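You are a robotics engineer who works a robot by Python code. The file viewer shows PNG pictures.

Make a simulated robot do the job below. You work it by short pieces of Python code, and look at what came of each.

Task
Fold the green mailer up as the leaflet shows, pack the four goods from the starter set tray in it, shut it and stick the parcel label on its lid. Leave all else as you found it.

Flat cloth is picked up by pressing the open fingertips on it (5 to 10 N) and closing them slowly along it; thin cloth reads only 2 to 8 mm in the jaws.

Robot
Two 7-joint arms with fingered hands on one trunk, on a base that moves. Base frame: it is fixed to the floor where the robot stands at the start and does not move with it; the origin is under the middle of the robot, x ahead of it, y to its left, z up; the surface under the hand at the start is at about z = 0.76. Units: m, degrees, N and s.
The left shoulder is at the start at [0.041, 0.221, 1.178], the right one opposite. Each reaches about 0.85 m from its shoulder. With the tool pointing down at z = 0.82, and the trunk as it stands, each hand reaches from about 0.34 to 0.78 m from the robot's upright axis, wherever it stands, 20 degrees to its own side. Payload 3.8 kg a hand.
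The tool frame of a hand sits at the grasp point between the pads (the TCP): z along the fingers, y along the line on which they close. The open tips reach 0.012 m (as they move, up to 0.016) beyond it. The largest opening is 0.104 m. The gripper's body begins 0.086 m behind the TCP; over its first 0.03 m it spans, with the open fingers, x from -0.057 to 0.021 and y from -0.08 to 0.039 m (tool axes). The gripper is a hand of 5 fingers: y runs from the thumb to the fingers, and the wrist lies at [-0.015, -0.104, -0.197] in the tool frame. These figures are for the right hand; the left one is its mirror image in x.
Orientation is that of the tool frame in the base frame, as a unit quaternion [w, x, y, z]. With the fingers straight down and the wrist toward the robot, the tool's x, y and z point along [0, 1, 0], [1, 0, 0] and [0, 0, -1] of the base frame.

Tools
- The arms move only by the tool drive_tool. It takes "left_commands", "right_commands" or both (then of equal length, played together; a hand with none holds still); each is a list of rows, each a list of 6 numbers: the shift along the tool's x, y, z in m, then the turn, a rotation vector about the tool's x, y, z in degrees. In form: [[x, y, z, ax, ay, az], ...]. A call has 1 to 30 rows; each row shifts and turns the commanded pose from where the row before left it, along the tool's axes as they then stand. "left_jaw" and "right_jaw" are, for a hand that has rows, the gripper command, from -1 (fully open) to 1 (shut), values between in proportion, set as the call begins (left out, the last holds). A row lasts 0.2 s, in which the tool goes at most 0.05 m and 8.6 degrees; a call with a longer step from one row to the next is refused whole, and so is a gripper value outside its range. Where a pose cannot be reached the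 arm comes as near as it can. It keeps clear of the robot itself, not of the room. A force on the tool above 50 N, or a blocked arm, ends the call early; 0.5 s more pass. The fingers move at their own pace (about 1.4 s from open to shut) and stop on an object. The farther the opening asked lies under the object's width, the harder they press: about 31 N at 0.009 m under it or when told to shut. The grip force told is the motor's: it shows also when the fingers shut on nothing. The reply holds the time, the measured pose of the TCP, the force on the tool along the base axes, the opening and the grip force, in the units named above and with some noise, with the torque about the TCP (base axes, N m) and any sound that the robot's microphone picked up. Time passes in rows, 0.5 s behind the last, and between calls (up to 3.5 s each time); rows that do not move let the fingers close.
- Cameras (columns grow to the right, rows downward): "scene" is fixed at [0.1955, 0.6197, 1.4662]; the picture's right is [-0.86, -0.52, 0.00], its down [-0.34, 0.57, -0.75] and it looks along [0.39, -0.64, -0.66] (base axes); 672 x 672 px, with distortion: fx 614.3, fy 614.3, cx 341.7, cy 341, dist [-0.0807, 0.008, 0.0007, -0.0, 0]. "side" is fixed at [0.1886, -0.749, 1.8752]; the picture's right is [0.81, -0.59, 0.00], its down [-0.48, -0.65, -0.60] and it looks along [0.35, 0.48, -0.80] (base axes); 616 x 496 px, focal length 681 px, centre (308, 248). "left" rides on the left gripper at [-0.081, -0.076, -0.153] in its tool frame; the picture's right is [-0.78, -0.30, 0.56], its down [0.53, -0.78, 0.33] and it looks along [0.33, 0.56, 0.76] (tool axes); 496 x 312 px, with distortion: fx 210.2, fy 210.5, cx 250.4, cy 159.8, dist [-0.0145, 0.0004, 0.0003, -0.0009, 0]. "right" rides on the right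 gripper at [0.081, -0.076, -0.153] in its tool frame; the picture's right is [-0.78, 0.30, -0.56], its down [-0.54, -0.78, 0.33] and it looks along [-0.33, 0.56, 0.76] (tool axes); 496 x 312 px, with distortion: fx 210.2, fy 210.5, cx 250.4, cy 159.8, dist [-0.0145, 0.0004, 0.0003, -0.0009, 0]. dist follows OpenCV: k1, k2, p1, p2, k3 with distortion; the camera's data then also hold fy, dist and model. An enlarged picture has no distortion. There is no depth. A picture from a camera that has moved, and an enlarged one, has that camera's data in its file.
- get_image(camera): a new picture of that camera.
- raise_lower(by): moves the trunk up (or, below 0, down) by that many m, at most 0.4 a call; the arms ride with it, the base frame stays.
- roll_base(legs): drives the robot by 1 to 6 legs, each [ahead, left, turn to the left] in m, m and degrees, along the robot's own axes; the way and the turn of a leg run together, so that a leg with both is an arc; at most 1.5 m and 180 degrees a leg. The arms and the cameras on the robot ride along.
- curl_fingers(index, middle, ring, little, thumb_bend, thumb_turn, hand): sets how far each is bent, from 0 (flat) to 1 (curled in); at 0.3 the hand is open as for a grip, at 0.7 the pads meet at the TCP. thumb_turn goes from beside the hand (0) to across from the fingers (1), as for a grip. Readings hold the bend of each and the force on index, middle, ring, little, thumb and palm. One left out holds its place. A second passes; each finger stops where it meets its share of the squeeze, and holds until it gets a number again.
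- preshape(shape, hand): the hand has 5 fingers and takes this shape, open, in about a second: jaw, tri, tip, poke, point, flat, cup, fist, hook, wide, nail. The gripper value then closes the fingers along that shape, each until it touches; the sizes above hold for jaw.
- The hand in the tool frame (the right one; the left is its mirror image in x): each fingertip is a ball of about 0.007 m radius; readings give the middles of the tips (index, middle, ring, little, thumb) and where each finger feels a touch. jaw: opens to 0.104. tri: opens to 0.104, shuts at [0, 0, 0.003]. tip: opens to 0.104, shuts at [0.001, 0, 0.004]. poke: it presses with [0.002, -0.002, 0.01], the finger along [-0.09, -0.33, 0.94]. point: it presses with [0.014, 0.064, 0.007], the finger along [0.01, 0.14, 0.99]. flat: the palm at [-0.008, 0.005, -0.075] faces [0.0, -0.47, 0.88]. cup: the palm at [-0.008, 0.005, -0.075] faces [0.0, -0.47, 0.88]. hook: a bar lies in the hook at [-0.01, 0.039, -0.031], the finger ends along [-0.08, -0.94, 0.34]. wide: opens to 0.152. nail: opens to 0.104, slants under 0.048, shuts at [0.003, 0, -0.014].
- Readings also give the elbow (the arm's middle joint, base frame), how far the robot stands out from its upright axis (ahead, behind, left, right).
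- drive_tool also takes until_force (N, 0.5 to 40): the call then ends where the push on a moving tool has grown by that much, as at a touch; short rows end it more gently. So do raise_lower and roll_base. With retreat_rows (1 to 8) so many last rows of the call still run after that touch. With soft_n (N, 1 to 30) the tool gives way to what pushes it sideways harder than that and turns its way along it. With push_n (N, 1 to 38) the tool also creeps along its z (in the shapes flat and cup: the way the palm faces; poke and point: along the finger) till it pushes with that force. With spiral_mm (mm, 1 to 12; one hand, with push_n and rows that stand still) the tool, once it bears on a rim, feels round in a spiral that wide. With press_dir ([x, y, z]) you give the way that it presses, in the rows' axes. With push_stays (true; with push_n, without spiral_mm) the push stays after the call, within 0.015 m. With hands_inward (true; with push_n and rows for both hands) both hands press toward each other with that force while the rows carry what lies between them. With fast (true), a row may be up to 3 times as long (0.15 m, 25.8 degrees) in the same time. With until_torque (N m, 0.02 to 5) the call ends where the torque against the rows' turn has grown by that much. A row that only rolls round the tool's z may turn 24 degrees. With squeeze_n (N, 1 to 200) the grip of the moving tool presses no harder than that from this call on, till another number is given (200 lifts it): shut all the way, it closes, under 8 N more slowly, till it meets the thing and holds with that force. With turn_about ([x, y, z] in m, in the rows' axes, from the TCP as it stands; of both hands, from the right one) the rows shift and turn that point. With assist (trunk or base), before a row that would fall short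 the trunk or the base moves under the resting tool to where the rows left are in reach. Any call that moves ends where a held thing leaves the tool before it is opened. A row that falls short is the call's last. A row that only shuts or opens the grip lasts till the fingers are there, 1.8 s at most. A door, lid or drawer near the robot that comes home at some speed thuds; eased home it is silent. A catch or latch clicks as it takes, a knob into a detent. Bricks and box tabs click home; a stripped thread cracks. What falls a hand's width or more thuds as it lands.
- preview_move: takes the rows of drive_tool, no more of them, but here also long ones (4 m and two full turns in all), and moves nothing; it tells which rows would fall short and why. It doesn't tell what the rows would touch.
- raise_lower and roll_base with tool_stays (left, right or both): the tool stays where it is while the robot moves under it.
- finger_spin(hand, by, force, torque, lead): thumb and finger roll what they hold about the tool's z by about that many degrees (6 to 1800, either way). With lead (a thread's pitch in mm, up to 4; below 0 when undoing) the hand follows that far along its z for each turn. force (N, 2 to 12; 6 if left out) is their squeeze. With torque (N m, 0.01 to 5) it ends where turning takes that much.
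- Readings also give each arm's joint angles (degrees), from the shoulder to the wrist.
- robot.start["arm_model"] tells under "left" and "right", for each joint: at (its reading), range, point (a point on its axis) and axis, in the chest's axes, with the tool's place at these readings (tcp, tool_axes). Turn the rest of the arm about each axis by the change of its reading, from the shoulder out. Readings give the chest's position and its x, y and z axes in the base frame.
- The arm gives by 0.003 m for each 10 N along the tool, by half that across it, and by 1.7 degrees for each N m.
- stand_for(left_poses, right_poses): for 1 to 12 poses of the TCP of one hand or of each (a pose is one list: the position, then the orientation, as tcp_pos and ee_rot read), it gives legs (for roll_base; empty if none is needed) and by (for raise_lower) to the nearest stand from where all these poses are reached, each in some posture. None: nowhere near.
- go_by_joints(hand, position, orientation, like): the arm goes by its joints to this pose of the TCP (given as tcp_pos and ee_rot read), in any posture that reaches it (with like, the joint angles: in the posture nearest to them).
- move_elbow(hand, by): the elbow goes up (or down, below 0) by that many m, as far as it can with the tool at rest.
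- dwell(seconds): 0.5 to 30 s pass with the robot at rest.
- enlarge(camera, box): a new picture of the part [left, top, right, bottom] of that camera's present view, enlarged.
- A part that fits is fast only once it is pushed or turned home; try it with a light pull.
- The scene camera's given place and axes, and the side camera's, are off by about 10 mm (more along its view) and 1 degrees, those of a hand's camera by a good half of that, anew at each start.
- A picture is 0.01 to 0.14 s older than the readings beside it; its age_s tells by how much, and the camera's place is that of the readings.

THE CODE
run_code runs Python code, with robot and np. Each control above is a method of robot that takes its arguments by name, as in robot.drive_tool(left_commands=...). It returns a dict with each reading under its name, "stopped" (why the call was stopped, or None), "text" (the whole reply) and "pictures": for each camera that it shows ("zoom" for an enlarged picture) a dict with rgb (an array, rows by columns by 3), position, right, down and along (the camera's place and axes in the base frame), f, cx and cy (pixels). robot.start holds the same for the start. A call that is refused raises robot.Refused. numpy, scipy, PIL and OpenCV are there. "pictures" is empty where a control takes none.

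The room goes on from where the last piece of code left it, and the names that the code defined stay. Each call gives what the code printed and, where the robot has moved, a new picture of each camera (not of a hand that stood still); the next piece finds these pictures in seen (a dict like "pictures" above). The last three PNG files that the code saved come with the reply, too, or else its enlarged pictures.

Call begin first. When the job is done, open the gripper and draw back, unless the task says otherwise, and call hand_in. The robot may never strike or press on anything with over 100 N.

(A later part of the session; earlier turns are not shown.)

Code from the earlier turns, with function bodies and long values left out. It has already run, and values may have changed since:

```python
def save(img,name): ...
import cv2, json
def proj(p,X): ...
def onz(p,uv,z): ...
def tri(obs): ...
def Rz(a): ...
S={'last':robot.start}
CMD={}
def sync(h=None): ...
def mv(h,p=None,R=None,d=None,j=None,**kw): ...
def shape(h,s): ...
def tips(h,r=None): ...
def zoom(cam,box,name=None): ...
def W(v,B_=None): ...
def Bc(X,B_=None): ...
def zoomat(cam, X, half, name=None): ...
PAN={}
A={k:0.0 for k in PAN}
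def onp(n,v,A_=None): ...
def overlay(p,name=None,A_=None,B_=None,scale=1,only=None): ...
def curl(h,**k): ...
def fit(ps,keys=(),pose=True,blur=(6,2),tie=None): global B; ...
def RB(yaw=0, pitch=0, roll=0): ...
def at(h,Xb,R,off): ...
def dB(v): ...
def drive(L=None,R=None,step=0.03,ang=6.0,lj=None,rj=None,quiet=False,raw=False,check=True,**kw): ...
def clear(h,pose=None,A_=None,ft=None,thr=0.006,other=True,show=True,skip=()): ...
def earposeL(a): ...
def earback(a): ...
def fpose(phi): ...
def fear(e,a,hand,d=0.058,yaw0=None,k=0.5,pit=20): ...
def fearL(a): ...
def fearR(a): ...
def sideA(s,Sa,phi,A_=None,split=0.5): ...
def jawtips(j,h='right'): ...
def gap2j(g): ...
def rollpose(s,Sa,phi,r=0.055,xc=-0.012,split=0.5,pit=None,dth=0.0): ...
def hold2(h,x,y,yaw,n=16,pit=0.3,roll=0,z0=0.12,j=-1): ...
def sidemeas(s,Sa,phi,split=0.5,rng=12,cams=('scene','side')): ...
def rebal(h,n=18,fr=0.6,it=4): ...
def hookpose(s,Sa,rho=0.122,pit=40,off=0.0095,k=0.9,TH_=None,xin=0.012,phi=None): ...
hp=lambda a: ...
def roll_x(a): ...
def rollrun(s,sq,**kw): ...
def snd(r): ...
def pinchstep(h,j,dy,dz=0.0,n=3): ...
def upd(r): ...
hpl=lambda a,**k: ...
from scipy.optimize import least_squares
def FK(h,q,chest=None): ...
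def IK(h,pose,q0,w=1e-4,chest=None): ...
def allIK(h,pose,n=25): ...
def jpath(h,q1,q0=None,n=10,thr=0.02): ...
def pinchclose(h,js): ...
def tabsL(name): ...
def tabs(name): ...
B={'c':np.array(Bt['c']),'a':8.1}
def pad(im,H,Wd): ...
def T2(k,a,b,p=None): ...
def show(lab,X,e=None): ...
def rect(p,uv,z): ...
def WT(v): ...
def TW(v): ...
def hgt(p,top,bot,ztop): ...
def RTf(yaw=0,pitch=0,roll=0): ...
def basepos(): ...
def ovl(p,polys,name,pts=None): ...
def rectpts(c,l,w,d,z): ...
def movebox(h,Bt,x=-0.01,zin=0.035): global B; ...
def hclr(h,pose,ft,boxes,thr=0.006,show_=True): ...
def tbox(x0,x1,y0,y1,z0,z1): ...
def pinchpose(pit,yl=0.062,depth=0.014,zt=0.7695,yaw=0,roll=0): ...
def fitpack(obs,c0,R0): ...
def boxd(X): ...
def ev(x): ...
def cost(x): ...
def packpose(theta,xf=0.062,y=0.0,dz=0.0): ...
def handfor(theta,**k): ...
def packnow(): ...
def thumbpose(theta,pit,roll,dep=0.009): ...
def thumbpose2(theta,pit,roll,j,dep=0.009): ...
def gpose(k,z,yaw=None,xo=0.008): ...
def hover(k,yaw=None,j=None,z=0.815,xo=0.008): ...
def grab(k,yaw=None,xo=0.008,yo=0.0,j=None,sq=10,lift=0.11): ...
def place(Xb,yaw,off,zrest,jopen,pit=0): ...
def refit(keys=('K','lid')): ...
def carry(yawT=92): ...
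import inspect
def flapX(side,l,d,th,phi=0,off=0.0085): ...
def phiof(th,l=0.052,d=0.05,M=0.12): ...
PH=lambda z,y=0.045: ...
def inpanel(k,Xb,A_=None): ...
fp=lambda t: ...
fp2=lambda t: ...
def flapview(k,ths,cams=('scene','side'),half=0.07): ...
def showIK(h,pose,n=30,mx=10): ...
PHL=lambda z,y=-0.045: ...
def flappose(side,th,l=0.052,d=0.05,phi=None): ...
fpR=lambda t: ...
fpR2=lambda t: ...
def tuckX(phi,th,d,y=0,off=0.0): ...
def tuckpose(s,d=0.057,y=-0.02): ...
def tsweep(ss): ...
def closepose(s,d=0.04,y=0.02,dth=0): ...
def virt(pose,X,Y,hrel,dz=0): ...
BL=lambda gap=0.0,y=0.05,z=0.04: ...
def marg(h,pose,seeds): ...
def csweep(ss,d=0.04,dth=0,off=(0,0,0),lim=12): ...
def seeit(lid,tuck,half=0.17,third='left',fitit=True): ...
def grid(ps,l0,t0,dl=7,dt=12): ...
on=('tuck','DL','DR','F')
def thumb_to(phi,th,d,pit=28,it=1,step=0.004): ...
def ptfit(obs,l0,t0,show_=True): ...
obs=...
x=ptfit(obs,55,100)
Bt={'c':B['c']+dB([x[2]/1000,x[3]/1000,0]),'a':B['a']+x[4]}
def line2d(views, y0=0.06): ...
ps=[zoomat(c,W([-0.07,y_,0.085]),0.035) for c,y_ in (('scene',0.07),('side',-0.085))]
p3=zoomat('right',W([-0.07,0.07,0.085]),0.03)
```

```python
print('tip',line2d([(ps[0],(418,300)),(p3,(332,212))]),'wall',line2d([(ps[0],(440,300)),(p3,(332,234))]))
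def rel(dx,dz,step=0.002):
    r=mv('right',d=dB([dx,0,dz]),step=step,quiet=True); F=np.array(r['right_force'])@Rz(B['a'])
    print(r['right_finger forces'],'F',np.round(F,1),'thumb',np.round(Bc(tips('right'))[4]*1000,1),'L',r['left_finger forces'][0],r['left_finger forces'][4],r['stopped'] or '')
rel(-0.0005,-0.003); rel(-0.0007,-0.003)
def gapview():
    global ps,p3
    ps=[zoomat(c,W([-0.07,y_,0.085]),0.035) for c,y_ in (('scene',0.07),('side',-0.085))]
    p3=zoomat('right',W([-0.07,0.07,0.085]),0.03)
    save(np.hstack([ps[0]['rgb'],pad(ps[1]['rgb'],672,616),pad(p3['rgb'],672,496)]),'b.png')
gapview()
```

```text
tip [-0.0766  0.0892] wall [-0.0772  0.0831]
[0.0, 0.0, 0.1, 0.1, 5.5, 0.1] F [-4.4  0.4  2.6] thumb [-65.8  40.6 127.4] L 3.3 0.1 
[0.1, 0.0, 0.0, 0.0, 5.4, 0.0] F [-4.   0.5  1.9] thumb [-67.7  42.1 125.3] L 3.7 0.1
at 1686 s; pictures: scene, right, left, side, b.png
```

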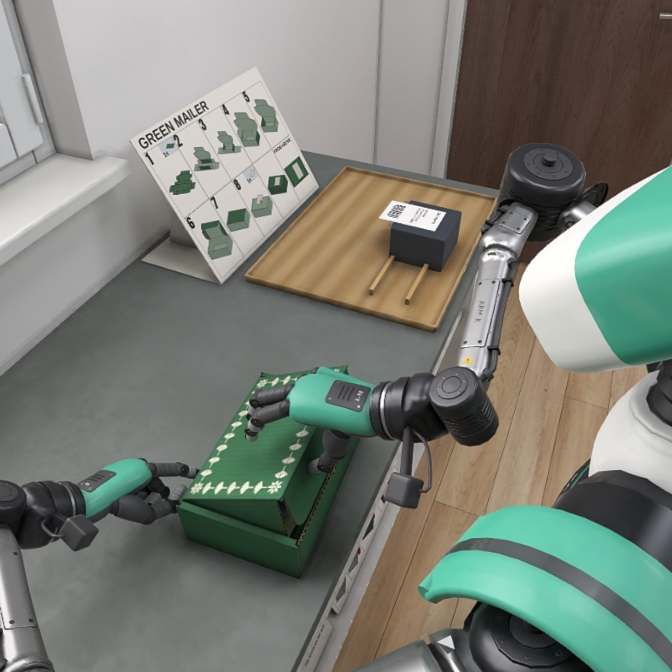

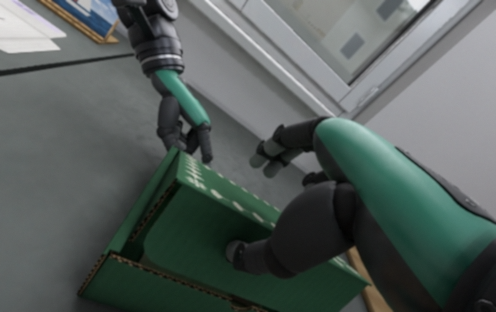

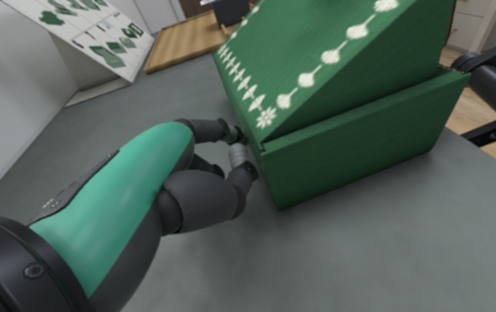

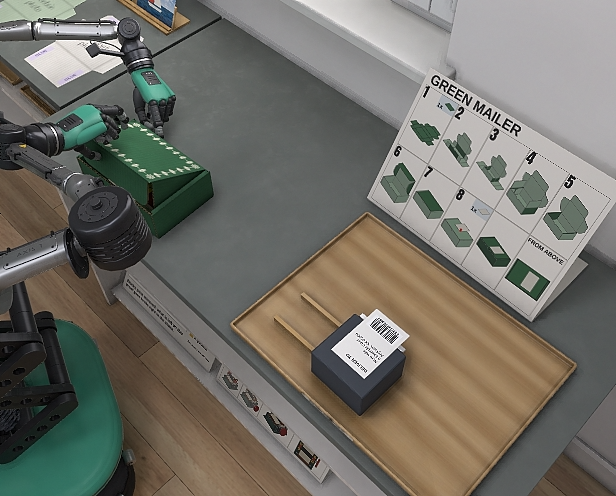

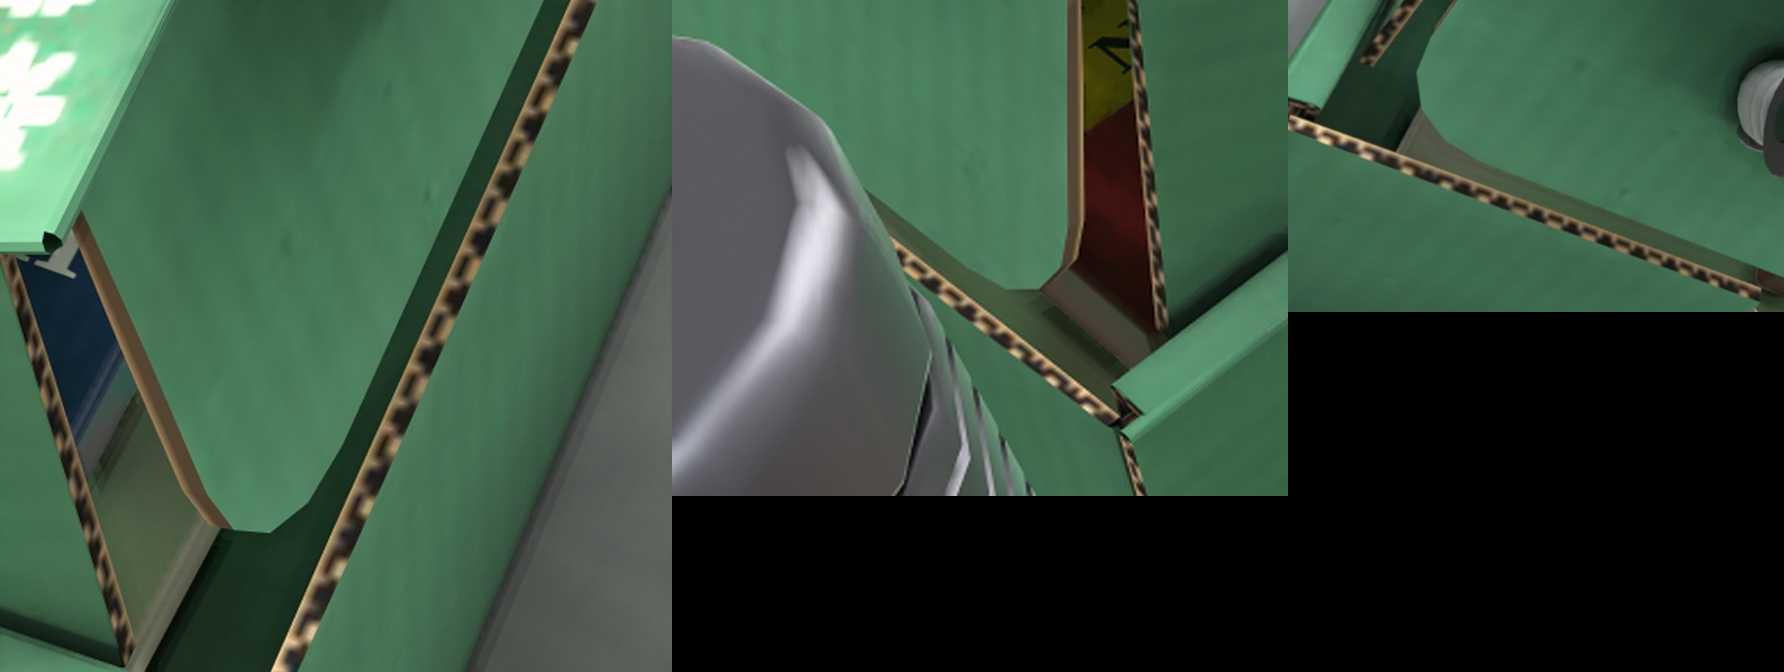

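```python
rel(-0.0013,-0.004); rel(-0.0013,-0.004)
for a in ((69,102),(72,100.5),(75,99)):
    thumb_to(a[0],a[1],0.022)
A['lid']=75;A['tuck']=99
clear('right',thr=0.02,other=False)
ps=[zoomat(c,W([-0.03,0,0.08]),0.14) for c in ('scene','side')]
save(np.hstack([overlay(ps[0],only=on),pad(overlay(ps[1],only=on),672,616)]),'a.png')
print(np.round(Bc(tips('right')),4))
```

```text
[0.0, 0.1, 0.0, 0.1, 5.1, 0.1] F [-4.8 -0.2  2.8] thumb [-69.2  42.  120.2] L 3.9 0.1 
[0.0, 0.0, 0.1, 0.0, 5.0, 0.0] F [-4.6  0.4  2.2] thumb [-69.2  41.9 116. ] L 3.4 0.1 
(69, 102, 0.022) [0.1, 0.0, 0.0, 0.0, 3.9, 0.0] F [-4.  -1.4  2.7] thumb [-71.8  43.6 111.7] aim [-72.6  43.  112.3] L 3.7 0.1 
(72, 100.5, 0.022) [0.0, 0.0, 0.0, 0.0, 2.7, 0.0] F [-3.2 -0.7  2. ] thumb [-75.5  42.9 104.2] aim [-74.9  43.  104.7] L 3.3 0.0 
(75, 99, 0.022) [0.0, 0.0, 0.0, 0.1, 2.4, 0.1] F [-1.7  0.   1.5] thumb [-74.8  42.6  96.3] aim [-76.7  43.   96.9] L 3.1 0.0 
   clr: tuck/th3 -2 F/th3 12 lid/th3 14 tuck/th2 15 lid/th2 18
[[-0.0032  0.0503  0.1327]
 [-0.0048  0.0329  0.1321]
 [-0.0726  0.0177  0.1627]
 [-0.0774  0.0069  0.1686]
 [-0.0748  0.0426  0.0963]]
at 1690 s; pictures: scene, right, left, side, a.png
```

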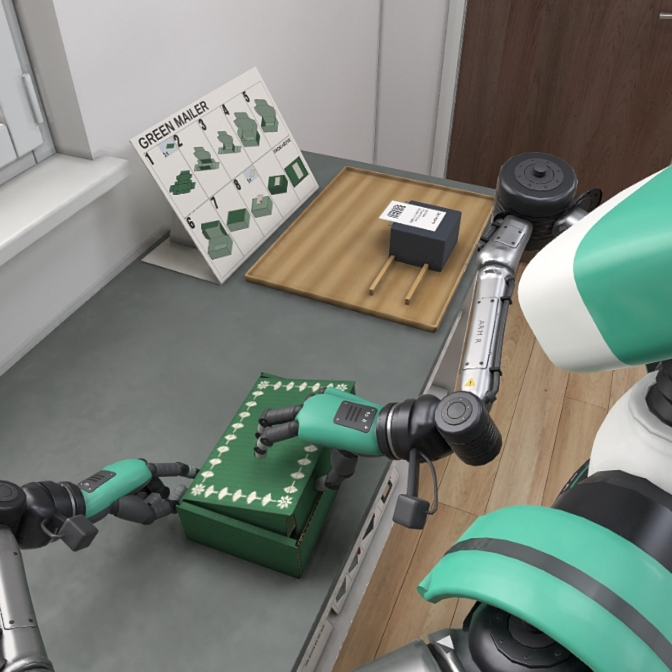

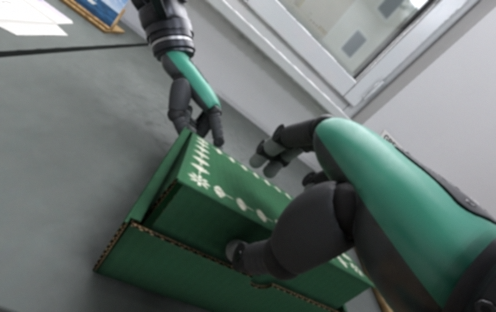

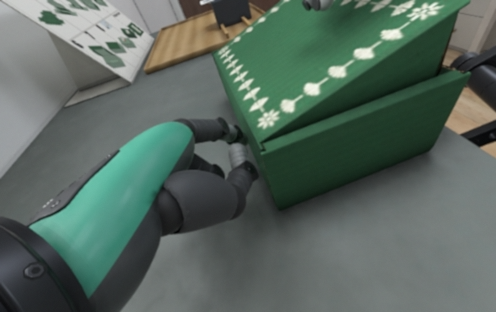

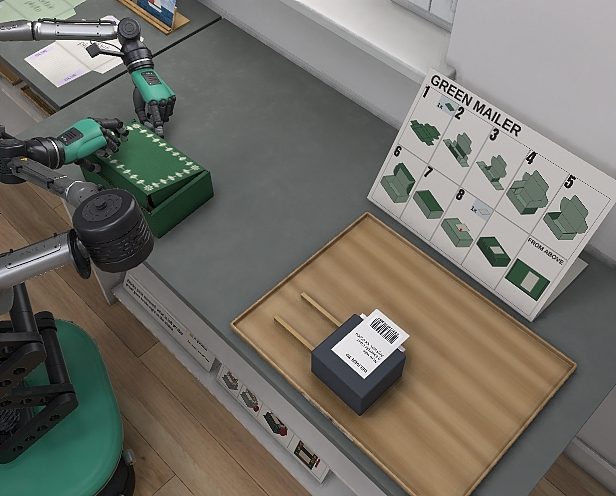

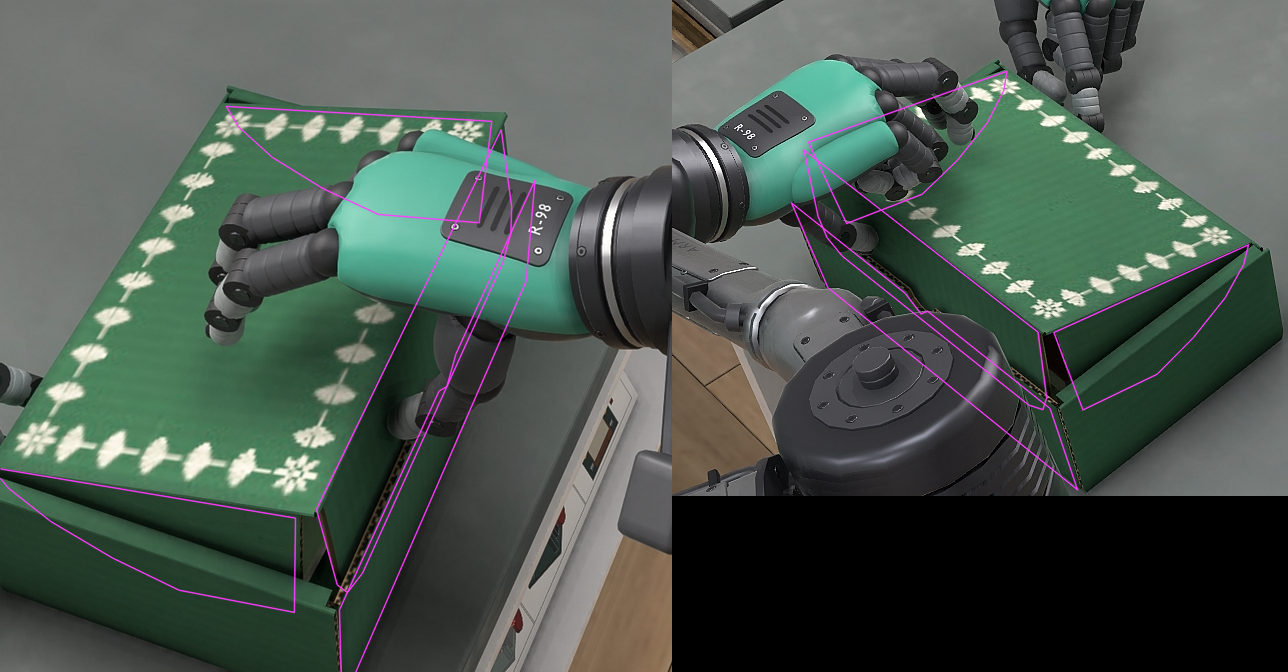

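```python
ft=np.array(S['last']['right_fingertips'][4]); Xc=Bc(CMD['right'][0]+CMD['right'][1]@ft)
clear('right',at('right',Xc,RB(0,8),ft),thr=0.015,other=False)
for pit in (20,14,11,9,7):
    r=drive(R=[at('right',Xc+[0,0,-0.001],RB(0,pit),ft)],step=0.004,ang=2.5,quiet=True)
    print(pit,r['right_finger forces'],np.round(Bc(tips('right'))[[0,1,4]]*1000,1).tolist())
    if r['right_finger forces'][0]+r['right_finger forces'][1]>0.6: break
r=curl('right',thumb_bend=0.25); print(r['right_finger forces'],np.round(Bc(tips('right'))[[0,1,4]]*1000,1).tolist())
sync('right')
for i in range(10):
    r=mv('right',d=dB([-0.0004,0,-0.003]),step=0.002,quiet=True); F=np.array(r['right_force'])@Rz(B['a'])
    print(r['right_finger forces'],'F',np.round(F,1),np.round(Bc(tips('right'))[[0,1]]*1000,1).tolist(),'L',r['left_finger forces'][0])
    if F[2]>9: break
A['lid']=91;A['tuck']=90
ps=[zoomat(c,W([-0.0,0,0.07]),0.14) for c in ('scene','side')]
save(np.hstack([ps[0]['rgb'],pad(ps[1]['rgb'],672,616)]),'a.png')
```

```text
clr: tuck/th3 -2 lid/mid3 -0 lid/idx3 0 lid/th3 11 tuck/th2 11 F/th3 12 lid/th2 12 lid/mid2 14
20 [0.1, 0.0, 0.0, 0.1, 1.9, 0.0] [[-0.3, 49.4, 123.4], [-2.0, 32.0, 122.9], [-76.6, 42.6, 95.6]]
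14 [0.0, 0.1, 0.0, 0.0, 2.3, 0.0] [[2.2, 51.3, 113.9], [0.6, 33.9, 113.6], [-76.6, 44.4, 94.8]]
11 [0.0, 0.0, 0.0, 0.0, 1.6, 0.0] [[2.9, 49.5, 109.2], [1.2, 32.2, 109.0], [-76.7, 42.2, 94.9]]
9 [0.0, 2.6, 0.0, 0.1, 2.0, 0.0] [[4.9, 50.6, 108.1], [5.3, 33.9, 108.1], [-74.0, 42.2, 95.7]]
right bend [0.45, 0.45, 0.95, 0.96, 0.33, 1.0] tips [[0.0079, 0.0399, 0.0039], [-0.0088, 0.0403, 0.0039], [-0.0249, -0.0074, -0.0549], [-0.0358, -0.0089, -0.0623], [-0.0043, -0.0612, -0.0002]]
[0.0, 1.9, 0.0, 0.0, 0.0, 0.0] [[5.3, 49.5, 107.4], [5.7, 32.8, 107.4], [-95.1, 37.2, 94.9]]
[0.0, 2.8, 0.0, 0.0, 0.0, 0.0] F [-0.8  0.3  3.8] [[5.0, 50.1, 106.6], [5.4, 33.4, 106.6]] L 0.0
[0.1, 2.4, 0.0, 0.0, 0.0, 0.0] F [ 0.  -0.9  2.3] [[3.8, 50.1, 103.5], [4.2, 33.4, 103.5]] L 0.1
[0.0, 2.4, 0.0, 0.0, 0.0, 0.0] F [ 0.3 -0.2  3.1] [[2.9, 51.4, 100.9], [3.3, 34.7, 100.9]] L 0.0
[0.0, 2.1, 0.0, 0.0, 0.1, 0.0] F [-0.4 -1.5  2.2] [[4.6, 50.7, 96.7], [5.0, 34.0, 96.7]] L 0.1
[0.1, 2.4, 0.0, 0.0, 0.0, 0.1] F [ 1.1 -0.   2.6] [[2.4, 50.5, 94.0], [2.8, 33.8, 94.0]] L 0.1
[0.1, 1.9, 0.1, 0.0, 0.0, 0.1] F [ 0.1 -0.8  2.3] [[1.7, 50.1, 90.3], [2.1, 33.4, 90.3]] L 0.1
[0.0, 2.1, 0.0, 0.0, 0.1, 0.0] F [ 0.2 -0.9  1.9] [[1.2, 49.4, 88.4], [1.6, 32.7, 88.4]] L 0.1
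[0.0, 1.9, 0.0, 0.0, 0.0, 0.1] F [0.5 0.7 1.7] [[1.2, 50.4, 85.8], [1.6, 33.7, 85.8]] L 0.0
[0.1, 6.1, 0.0, 0.1, 0.0, 0.0] F [-0.1 -0.8  6. ] [[0.2, 50.7, 83.0], [0.6, 34.0, 83.0]] L 0.0
[0.0, 9.5, 0.0, 0.1, 0.0, 0.0] F [ 0.1 -0.2 10. ] [[1.0, 48.8, 83.1], [1.6, 31.6, 83.9]] L 0.0
at 1703 s; pictures: scene, right, left, side, a.png
```

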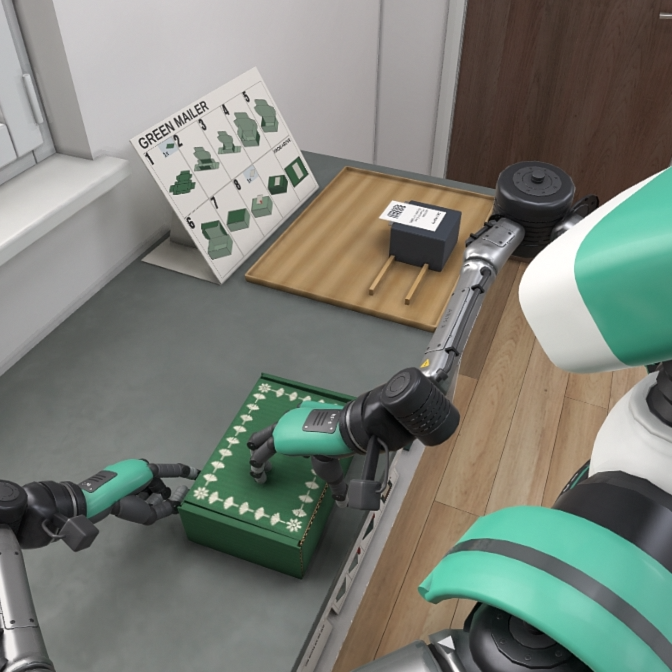

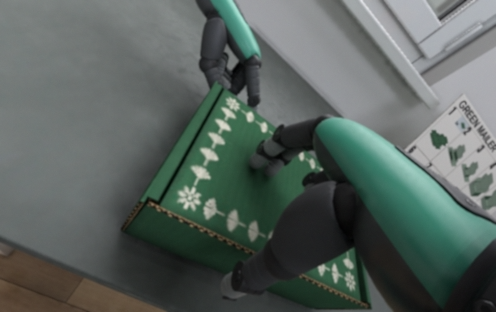

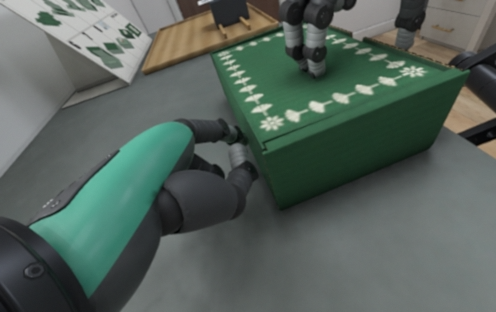

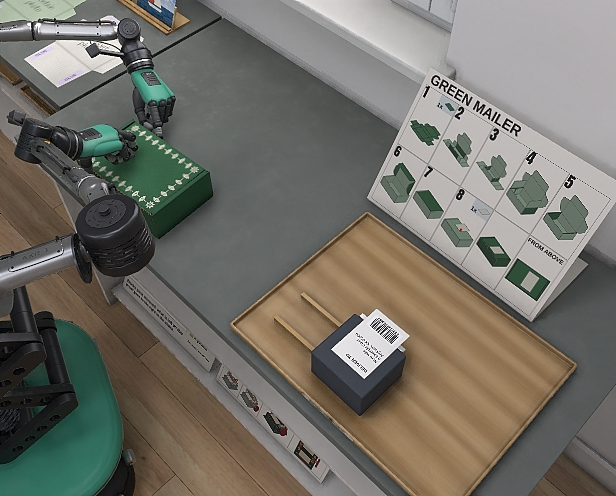

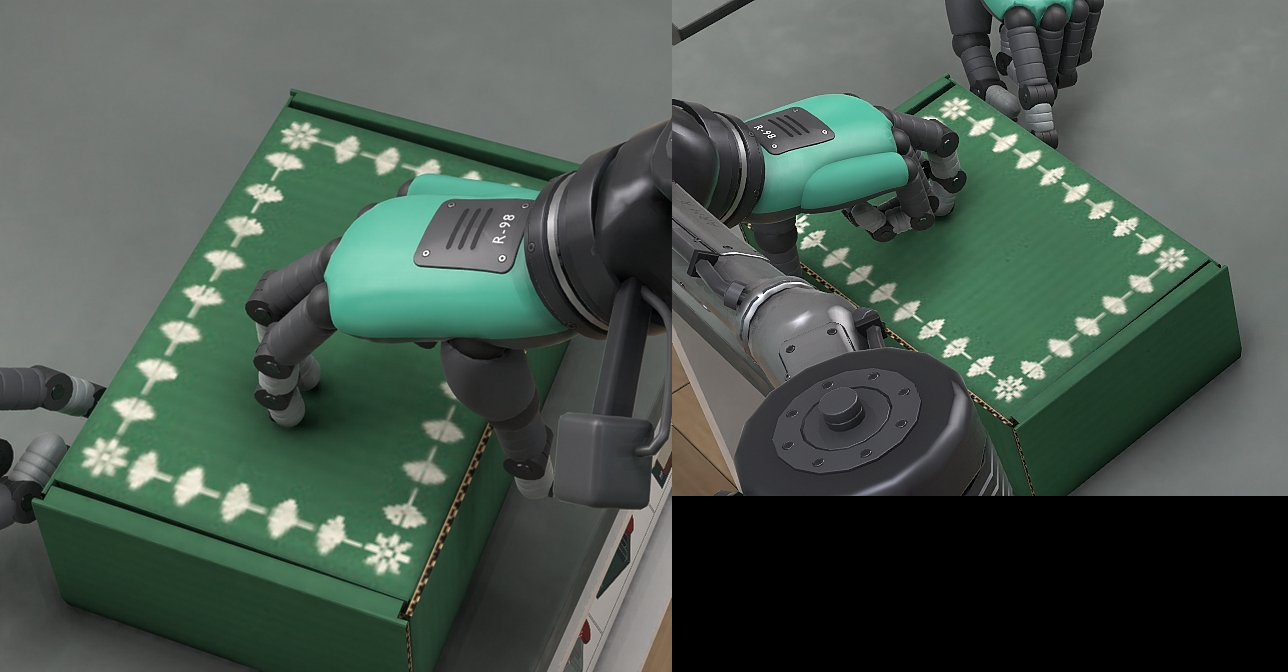

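```python
r=upd(robot.dwell(seconds=4)); print(r['right_finger forces'])
for i in range(7):
    r=mv('right',d=dB([0,0,0.003]),step=0.002,quiet=True); F=np.array(r['right_force'])@Rz(B['a'])
    print(r['right_finger forces'],'F',np.round(F,1),np.round(Bc(tips('right'))[[1]]*1000,1).tolist())
mv('right',d=dB([-0.01,0,0.05]),step=0.015)
r=upd(robot.dwell(seconds=3))
ps=[zoomat(c,W([-0.0,0,0.07]),0.14) for c in ('scene','side')]
p3=zoomat('left',W([-0.03,0.08,0.075]),0.05)
save(np.hstack([ps[0]['rgb'],pad(ps[1]['rgb'],672,616),pad(p3['rgb'],672,496)]),'a.png')
```

```text
[1.8, 6.8, 0.0, 0.0, 0.0, 0.0]
[1.4, 2.0, 0.0, 0.0, 0.0, 0.0] F [ 0.8 -0.5  2.6] [[1.4, 32.0, 83.8]]
[0.0, 0.2, 0.1, 0.0, 0.1, 0.0] F [-0.1 -0.3  0.2] [[1.0, 34.3, 83.8]]
[0.0, 0.0, 0.1, 0.0, 0.0, 0.0] F [-0.1  0.5 -0.1] [[1.4, 33.2, 87.7]]
[0.2, 0.0, 0.0, 0.1, 0.0, 0.1] F [-1.2 -0.5  0.8] [[1.6, 33.2, 89.7]]
[0.0, 0.0, 0.0, 0.0, 0.0, 0.1] F [-0.5 -0.6  0. ] [[2.9, 32.9, 93.7]]
[0.0, 0.0, 0.1, 0.0, 0.1, 0.1] F [0.5 0.4 1.2] [[0.8, 34.2, 95.9]]
[0.0, 0.0, 0.0, 0.0, 0.0, 0.0] F [ 0.2 -0.4 -0.3] [[1.3, 34.2, 100.3]]
R box [-48.7  43.1 147.8] err [-0.4  1.6  2.1] 0.5d Fbox [ 0.4 -0.2  0.3] w 0.0879 ff [0.1, 0.0, 0.1, 0.0, 0.0, 0.0]
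at 1716 s; pictures: scene, right, side, a.png
```

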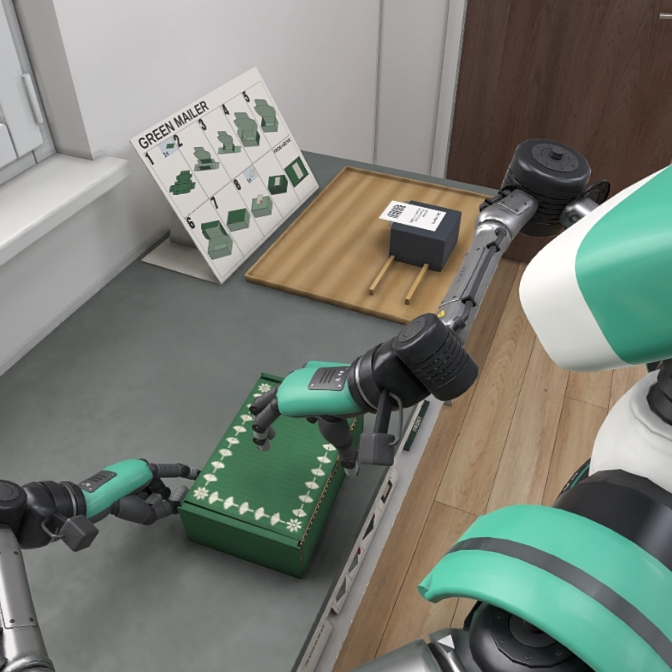

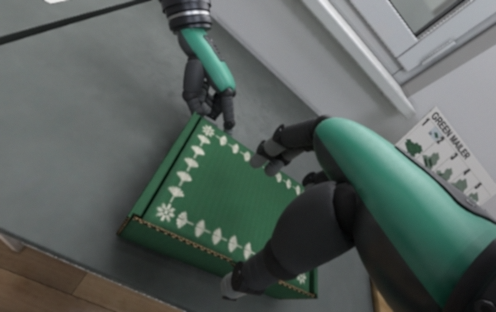

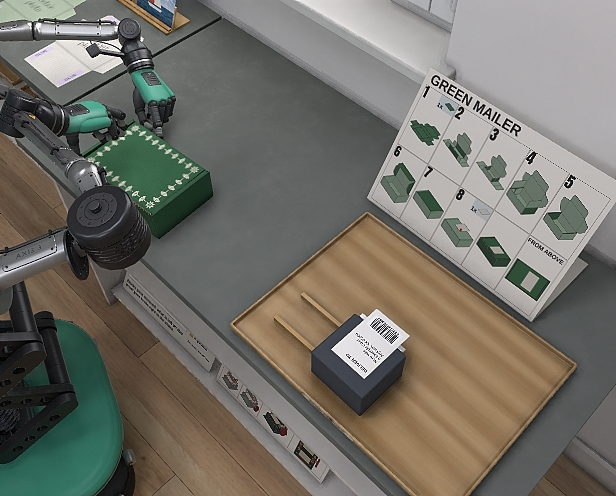

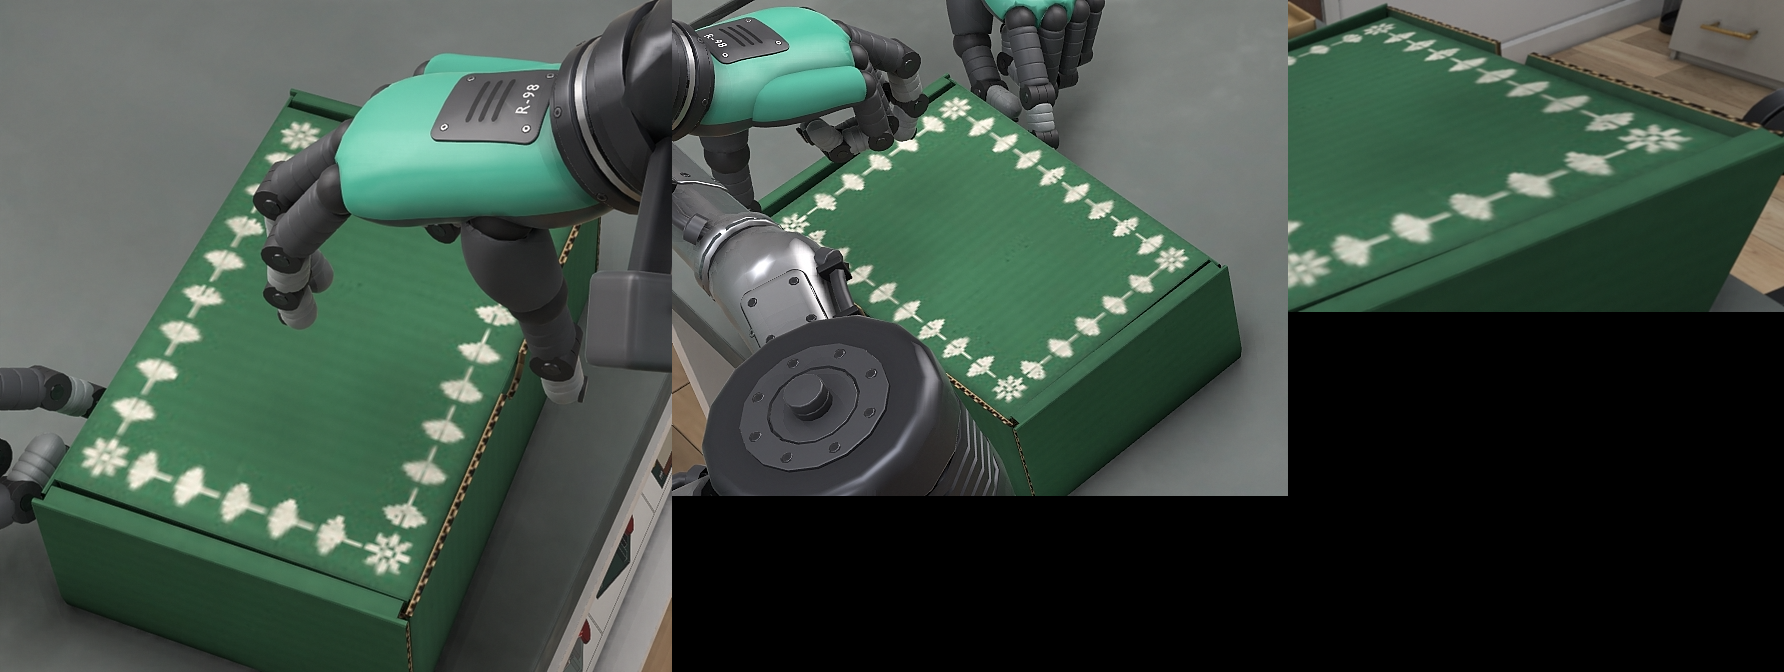

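```python
A['lid']=92.5;A['tuck']=88
drive(L=[BL(0.025)],step=0.01,quiet=True)
drive(L=[BL(0.04,y=0.2,z=0.10),(W([0.0,0.33,0.2]),RB(-70,10,-5))],step=0.03); sync('left')
drive(R=[(W([-0.05,0.0,0.2]),RB(10,8)),(W([-0.05,-0.22,0.2]),RB(50,8))],step=0.035,ang=7); sync('right')
ZB=[zoomat(c,W([-0.0,0,0.07]),0.15) for c in ('scene','side')]
fit(ZB,keys=())
save(np.hstack([ZB[0]['rgb'],pad(ZB[1]['rgb'],672,616)]),'a.png')
ZL=[zoomat(c,TW([0.57,-0.45,0.83]),0.1) for c in ('scene','side')]
save(np.hstack([ZL[0]['rgb'],pad(ZL[1]['rgb'],672,616)]),'b.png')
zz=zoom('side',[495,245,560,310],'c.png')
```

```text
L box [  3.1 328.7 198. ] err [ 3.3 -0.7 -2. ] 0.3d Fbox [-0.6 -0.2  0.8] w 0.0 ff [0.0, 0.1, 0.0, 0.0, 0.0, 0.1]
R box [ -50.6 -217.8  202.8] err [-1.   2.1  2.8] 0.5d Fbox [ 0.8 -0.1  0.2] w 0.0878 ff [0.0, 0.0, 0.1, 0.0, 0.0, 0.0]
B [0.5374 0.1648 0.76  ] 11.92 {}
at 1722 s; pictures: scene, right, left, side, a.png, b.png, c.png
```

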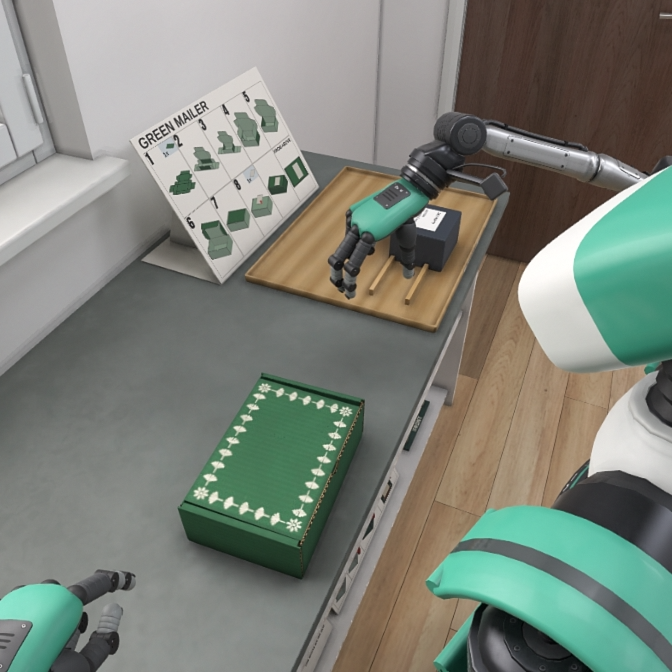

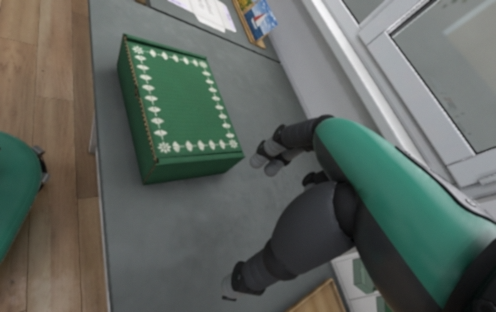

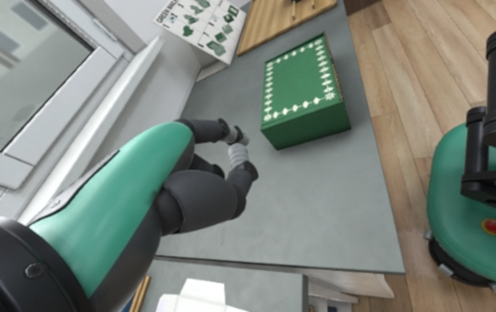

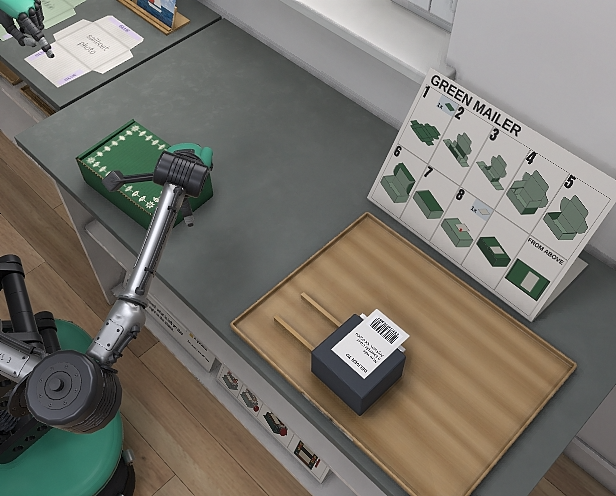

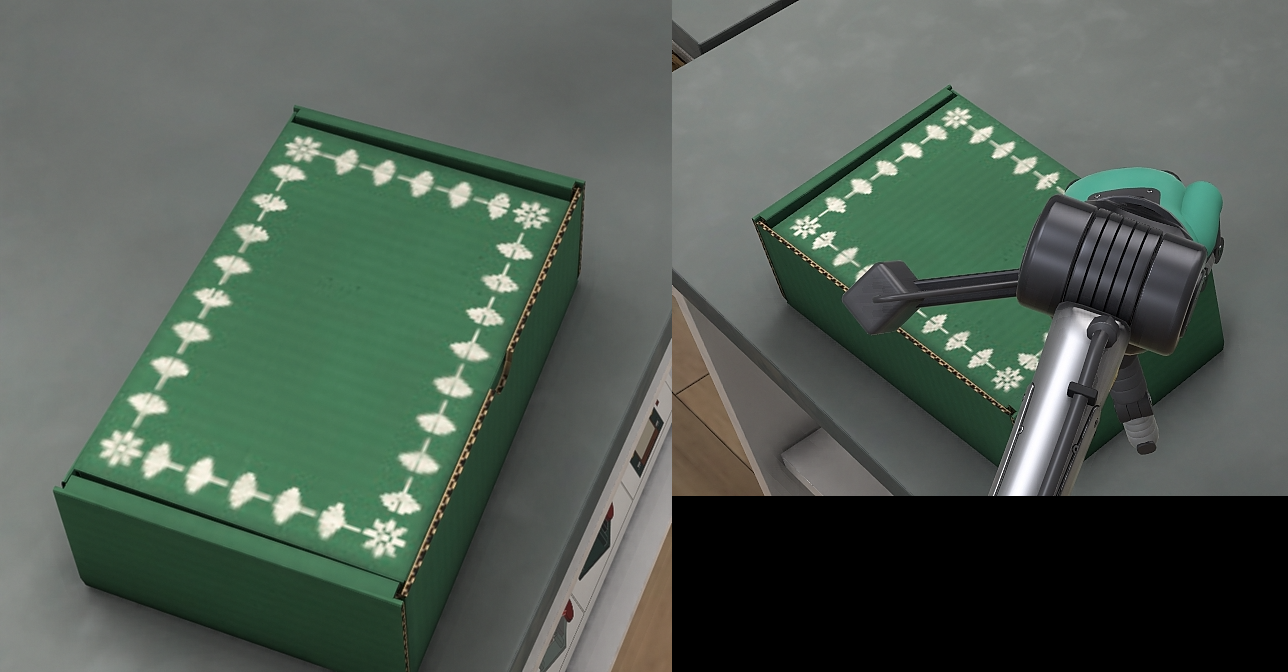

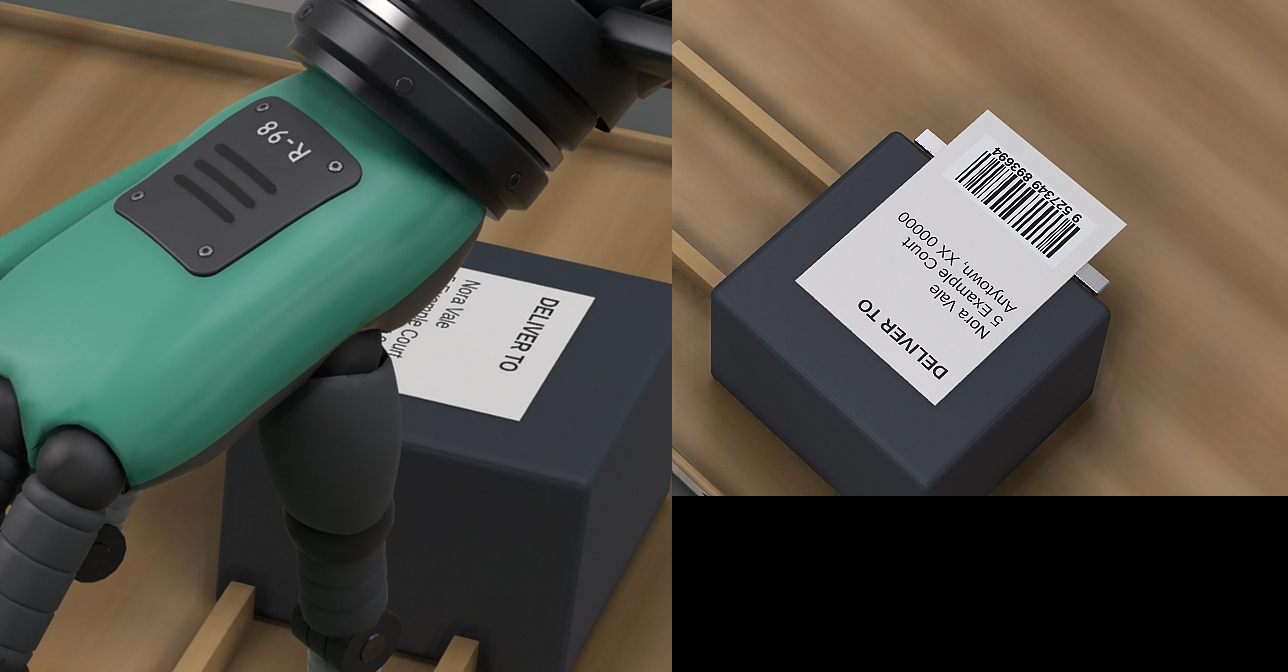

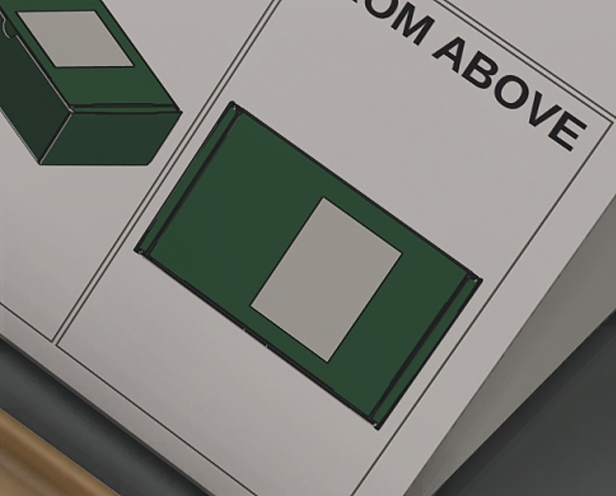

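```python
src=np.float32([(233,102),(482,280),(378,429),(136,249)]); dst=np.float32([(0.078,0.120),(0.078,-0.120),(-0.078,-0.120),(-0.078,0.120)])
H=cv2.getPerspectiveTransform(src,dst)
L=cv2.perspectiveTransform(np.float32([[(324,196),(402,253),(329,362),(250,305),(256,337)]]),H)[0]; print(np.round(L,4),L[:4].mean(0))
S_=np.array([[0,-3000,420],[-3000,0,300],[0,0,1]],float)
save(cv2.warpPerspective(zz['rgb'],S_@H,(840,600),flags=cv2.INTER_CUBIC),'a.png')
print(WT(tri([(ZL[0],(595,297)),(ZL[1],(935-672,404))])[0]) if False else '')
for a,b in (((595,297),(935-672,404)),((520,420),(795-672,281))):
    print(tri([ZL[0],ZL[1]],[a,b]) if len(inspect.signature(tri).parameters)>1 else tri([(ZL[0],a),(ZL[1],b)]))
```

```text
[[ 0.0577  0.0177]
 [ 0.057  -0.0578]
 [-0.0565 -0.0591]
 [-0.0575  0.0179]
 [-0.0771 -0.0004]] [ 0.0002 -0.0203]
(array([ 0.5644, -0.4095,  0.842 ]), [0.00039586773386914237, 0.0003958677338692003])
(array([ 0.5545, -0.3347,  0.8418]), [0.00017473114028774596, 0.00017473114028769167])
at 1722 s; pictures: a.png
```

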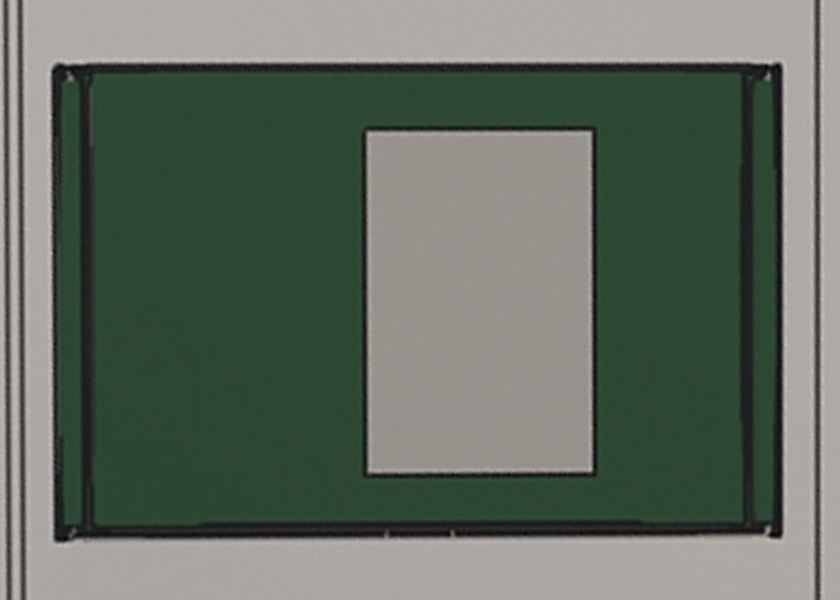

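```python
drive(R=[(W([-0.13,-0.30,0.17]),RB(70,30))],step=0.035,ang=7); sync('right')
ZB=[zoomat(c,W([-0.0,0,0.07]),0.15) for c in ('scene','side')]
ZL=[zoomat(c,TW([0.575,-0.448,0.835]),0.075) for c in ('scene','side')]
save(np.hstack([ZB[0]['rgb'],pad(ZB[1]['rgb'],672,616)]),'a.png')
save(np.hstack([ZL[0]['rgb'],pad(ZL[1]['rgb'],672,616)]),'b.png')
r=shape('right','tip')
```

```text
R box [-128.9 -301.1  171.4] err [ 1.3 -0.9  1.4] 0.4d Fbox [0.3 0.4 0.6] w 0.0878 ff [0.0, 0.0, 0.1, 0.1, 0.0, 0.0]
right tip bend [0.32, 0.9, 0.95, 0.96, 0.35, 0.98] tips [[0.0001, 0.0544, 0.0045], [-0.0086, -0.0043, -0.0423], [-0.0249, -0.0074, -0.0549], [-0.0358, -0.0089, -0.0623], [0.0001, -0.0602, 0.0003]]
at 1725 s; pictures: scene, right, side, a.png, b.png
```

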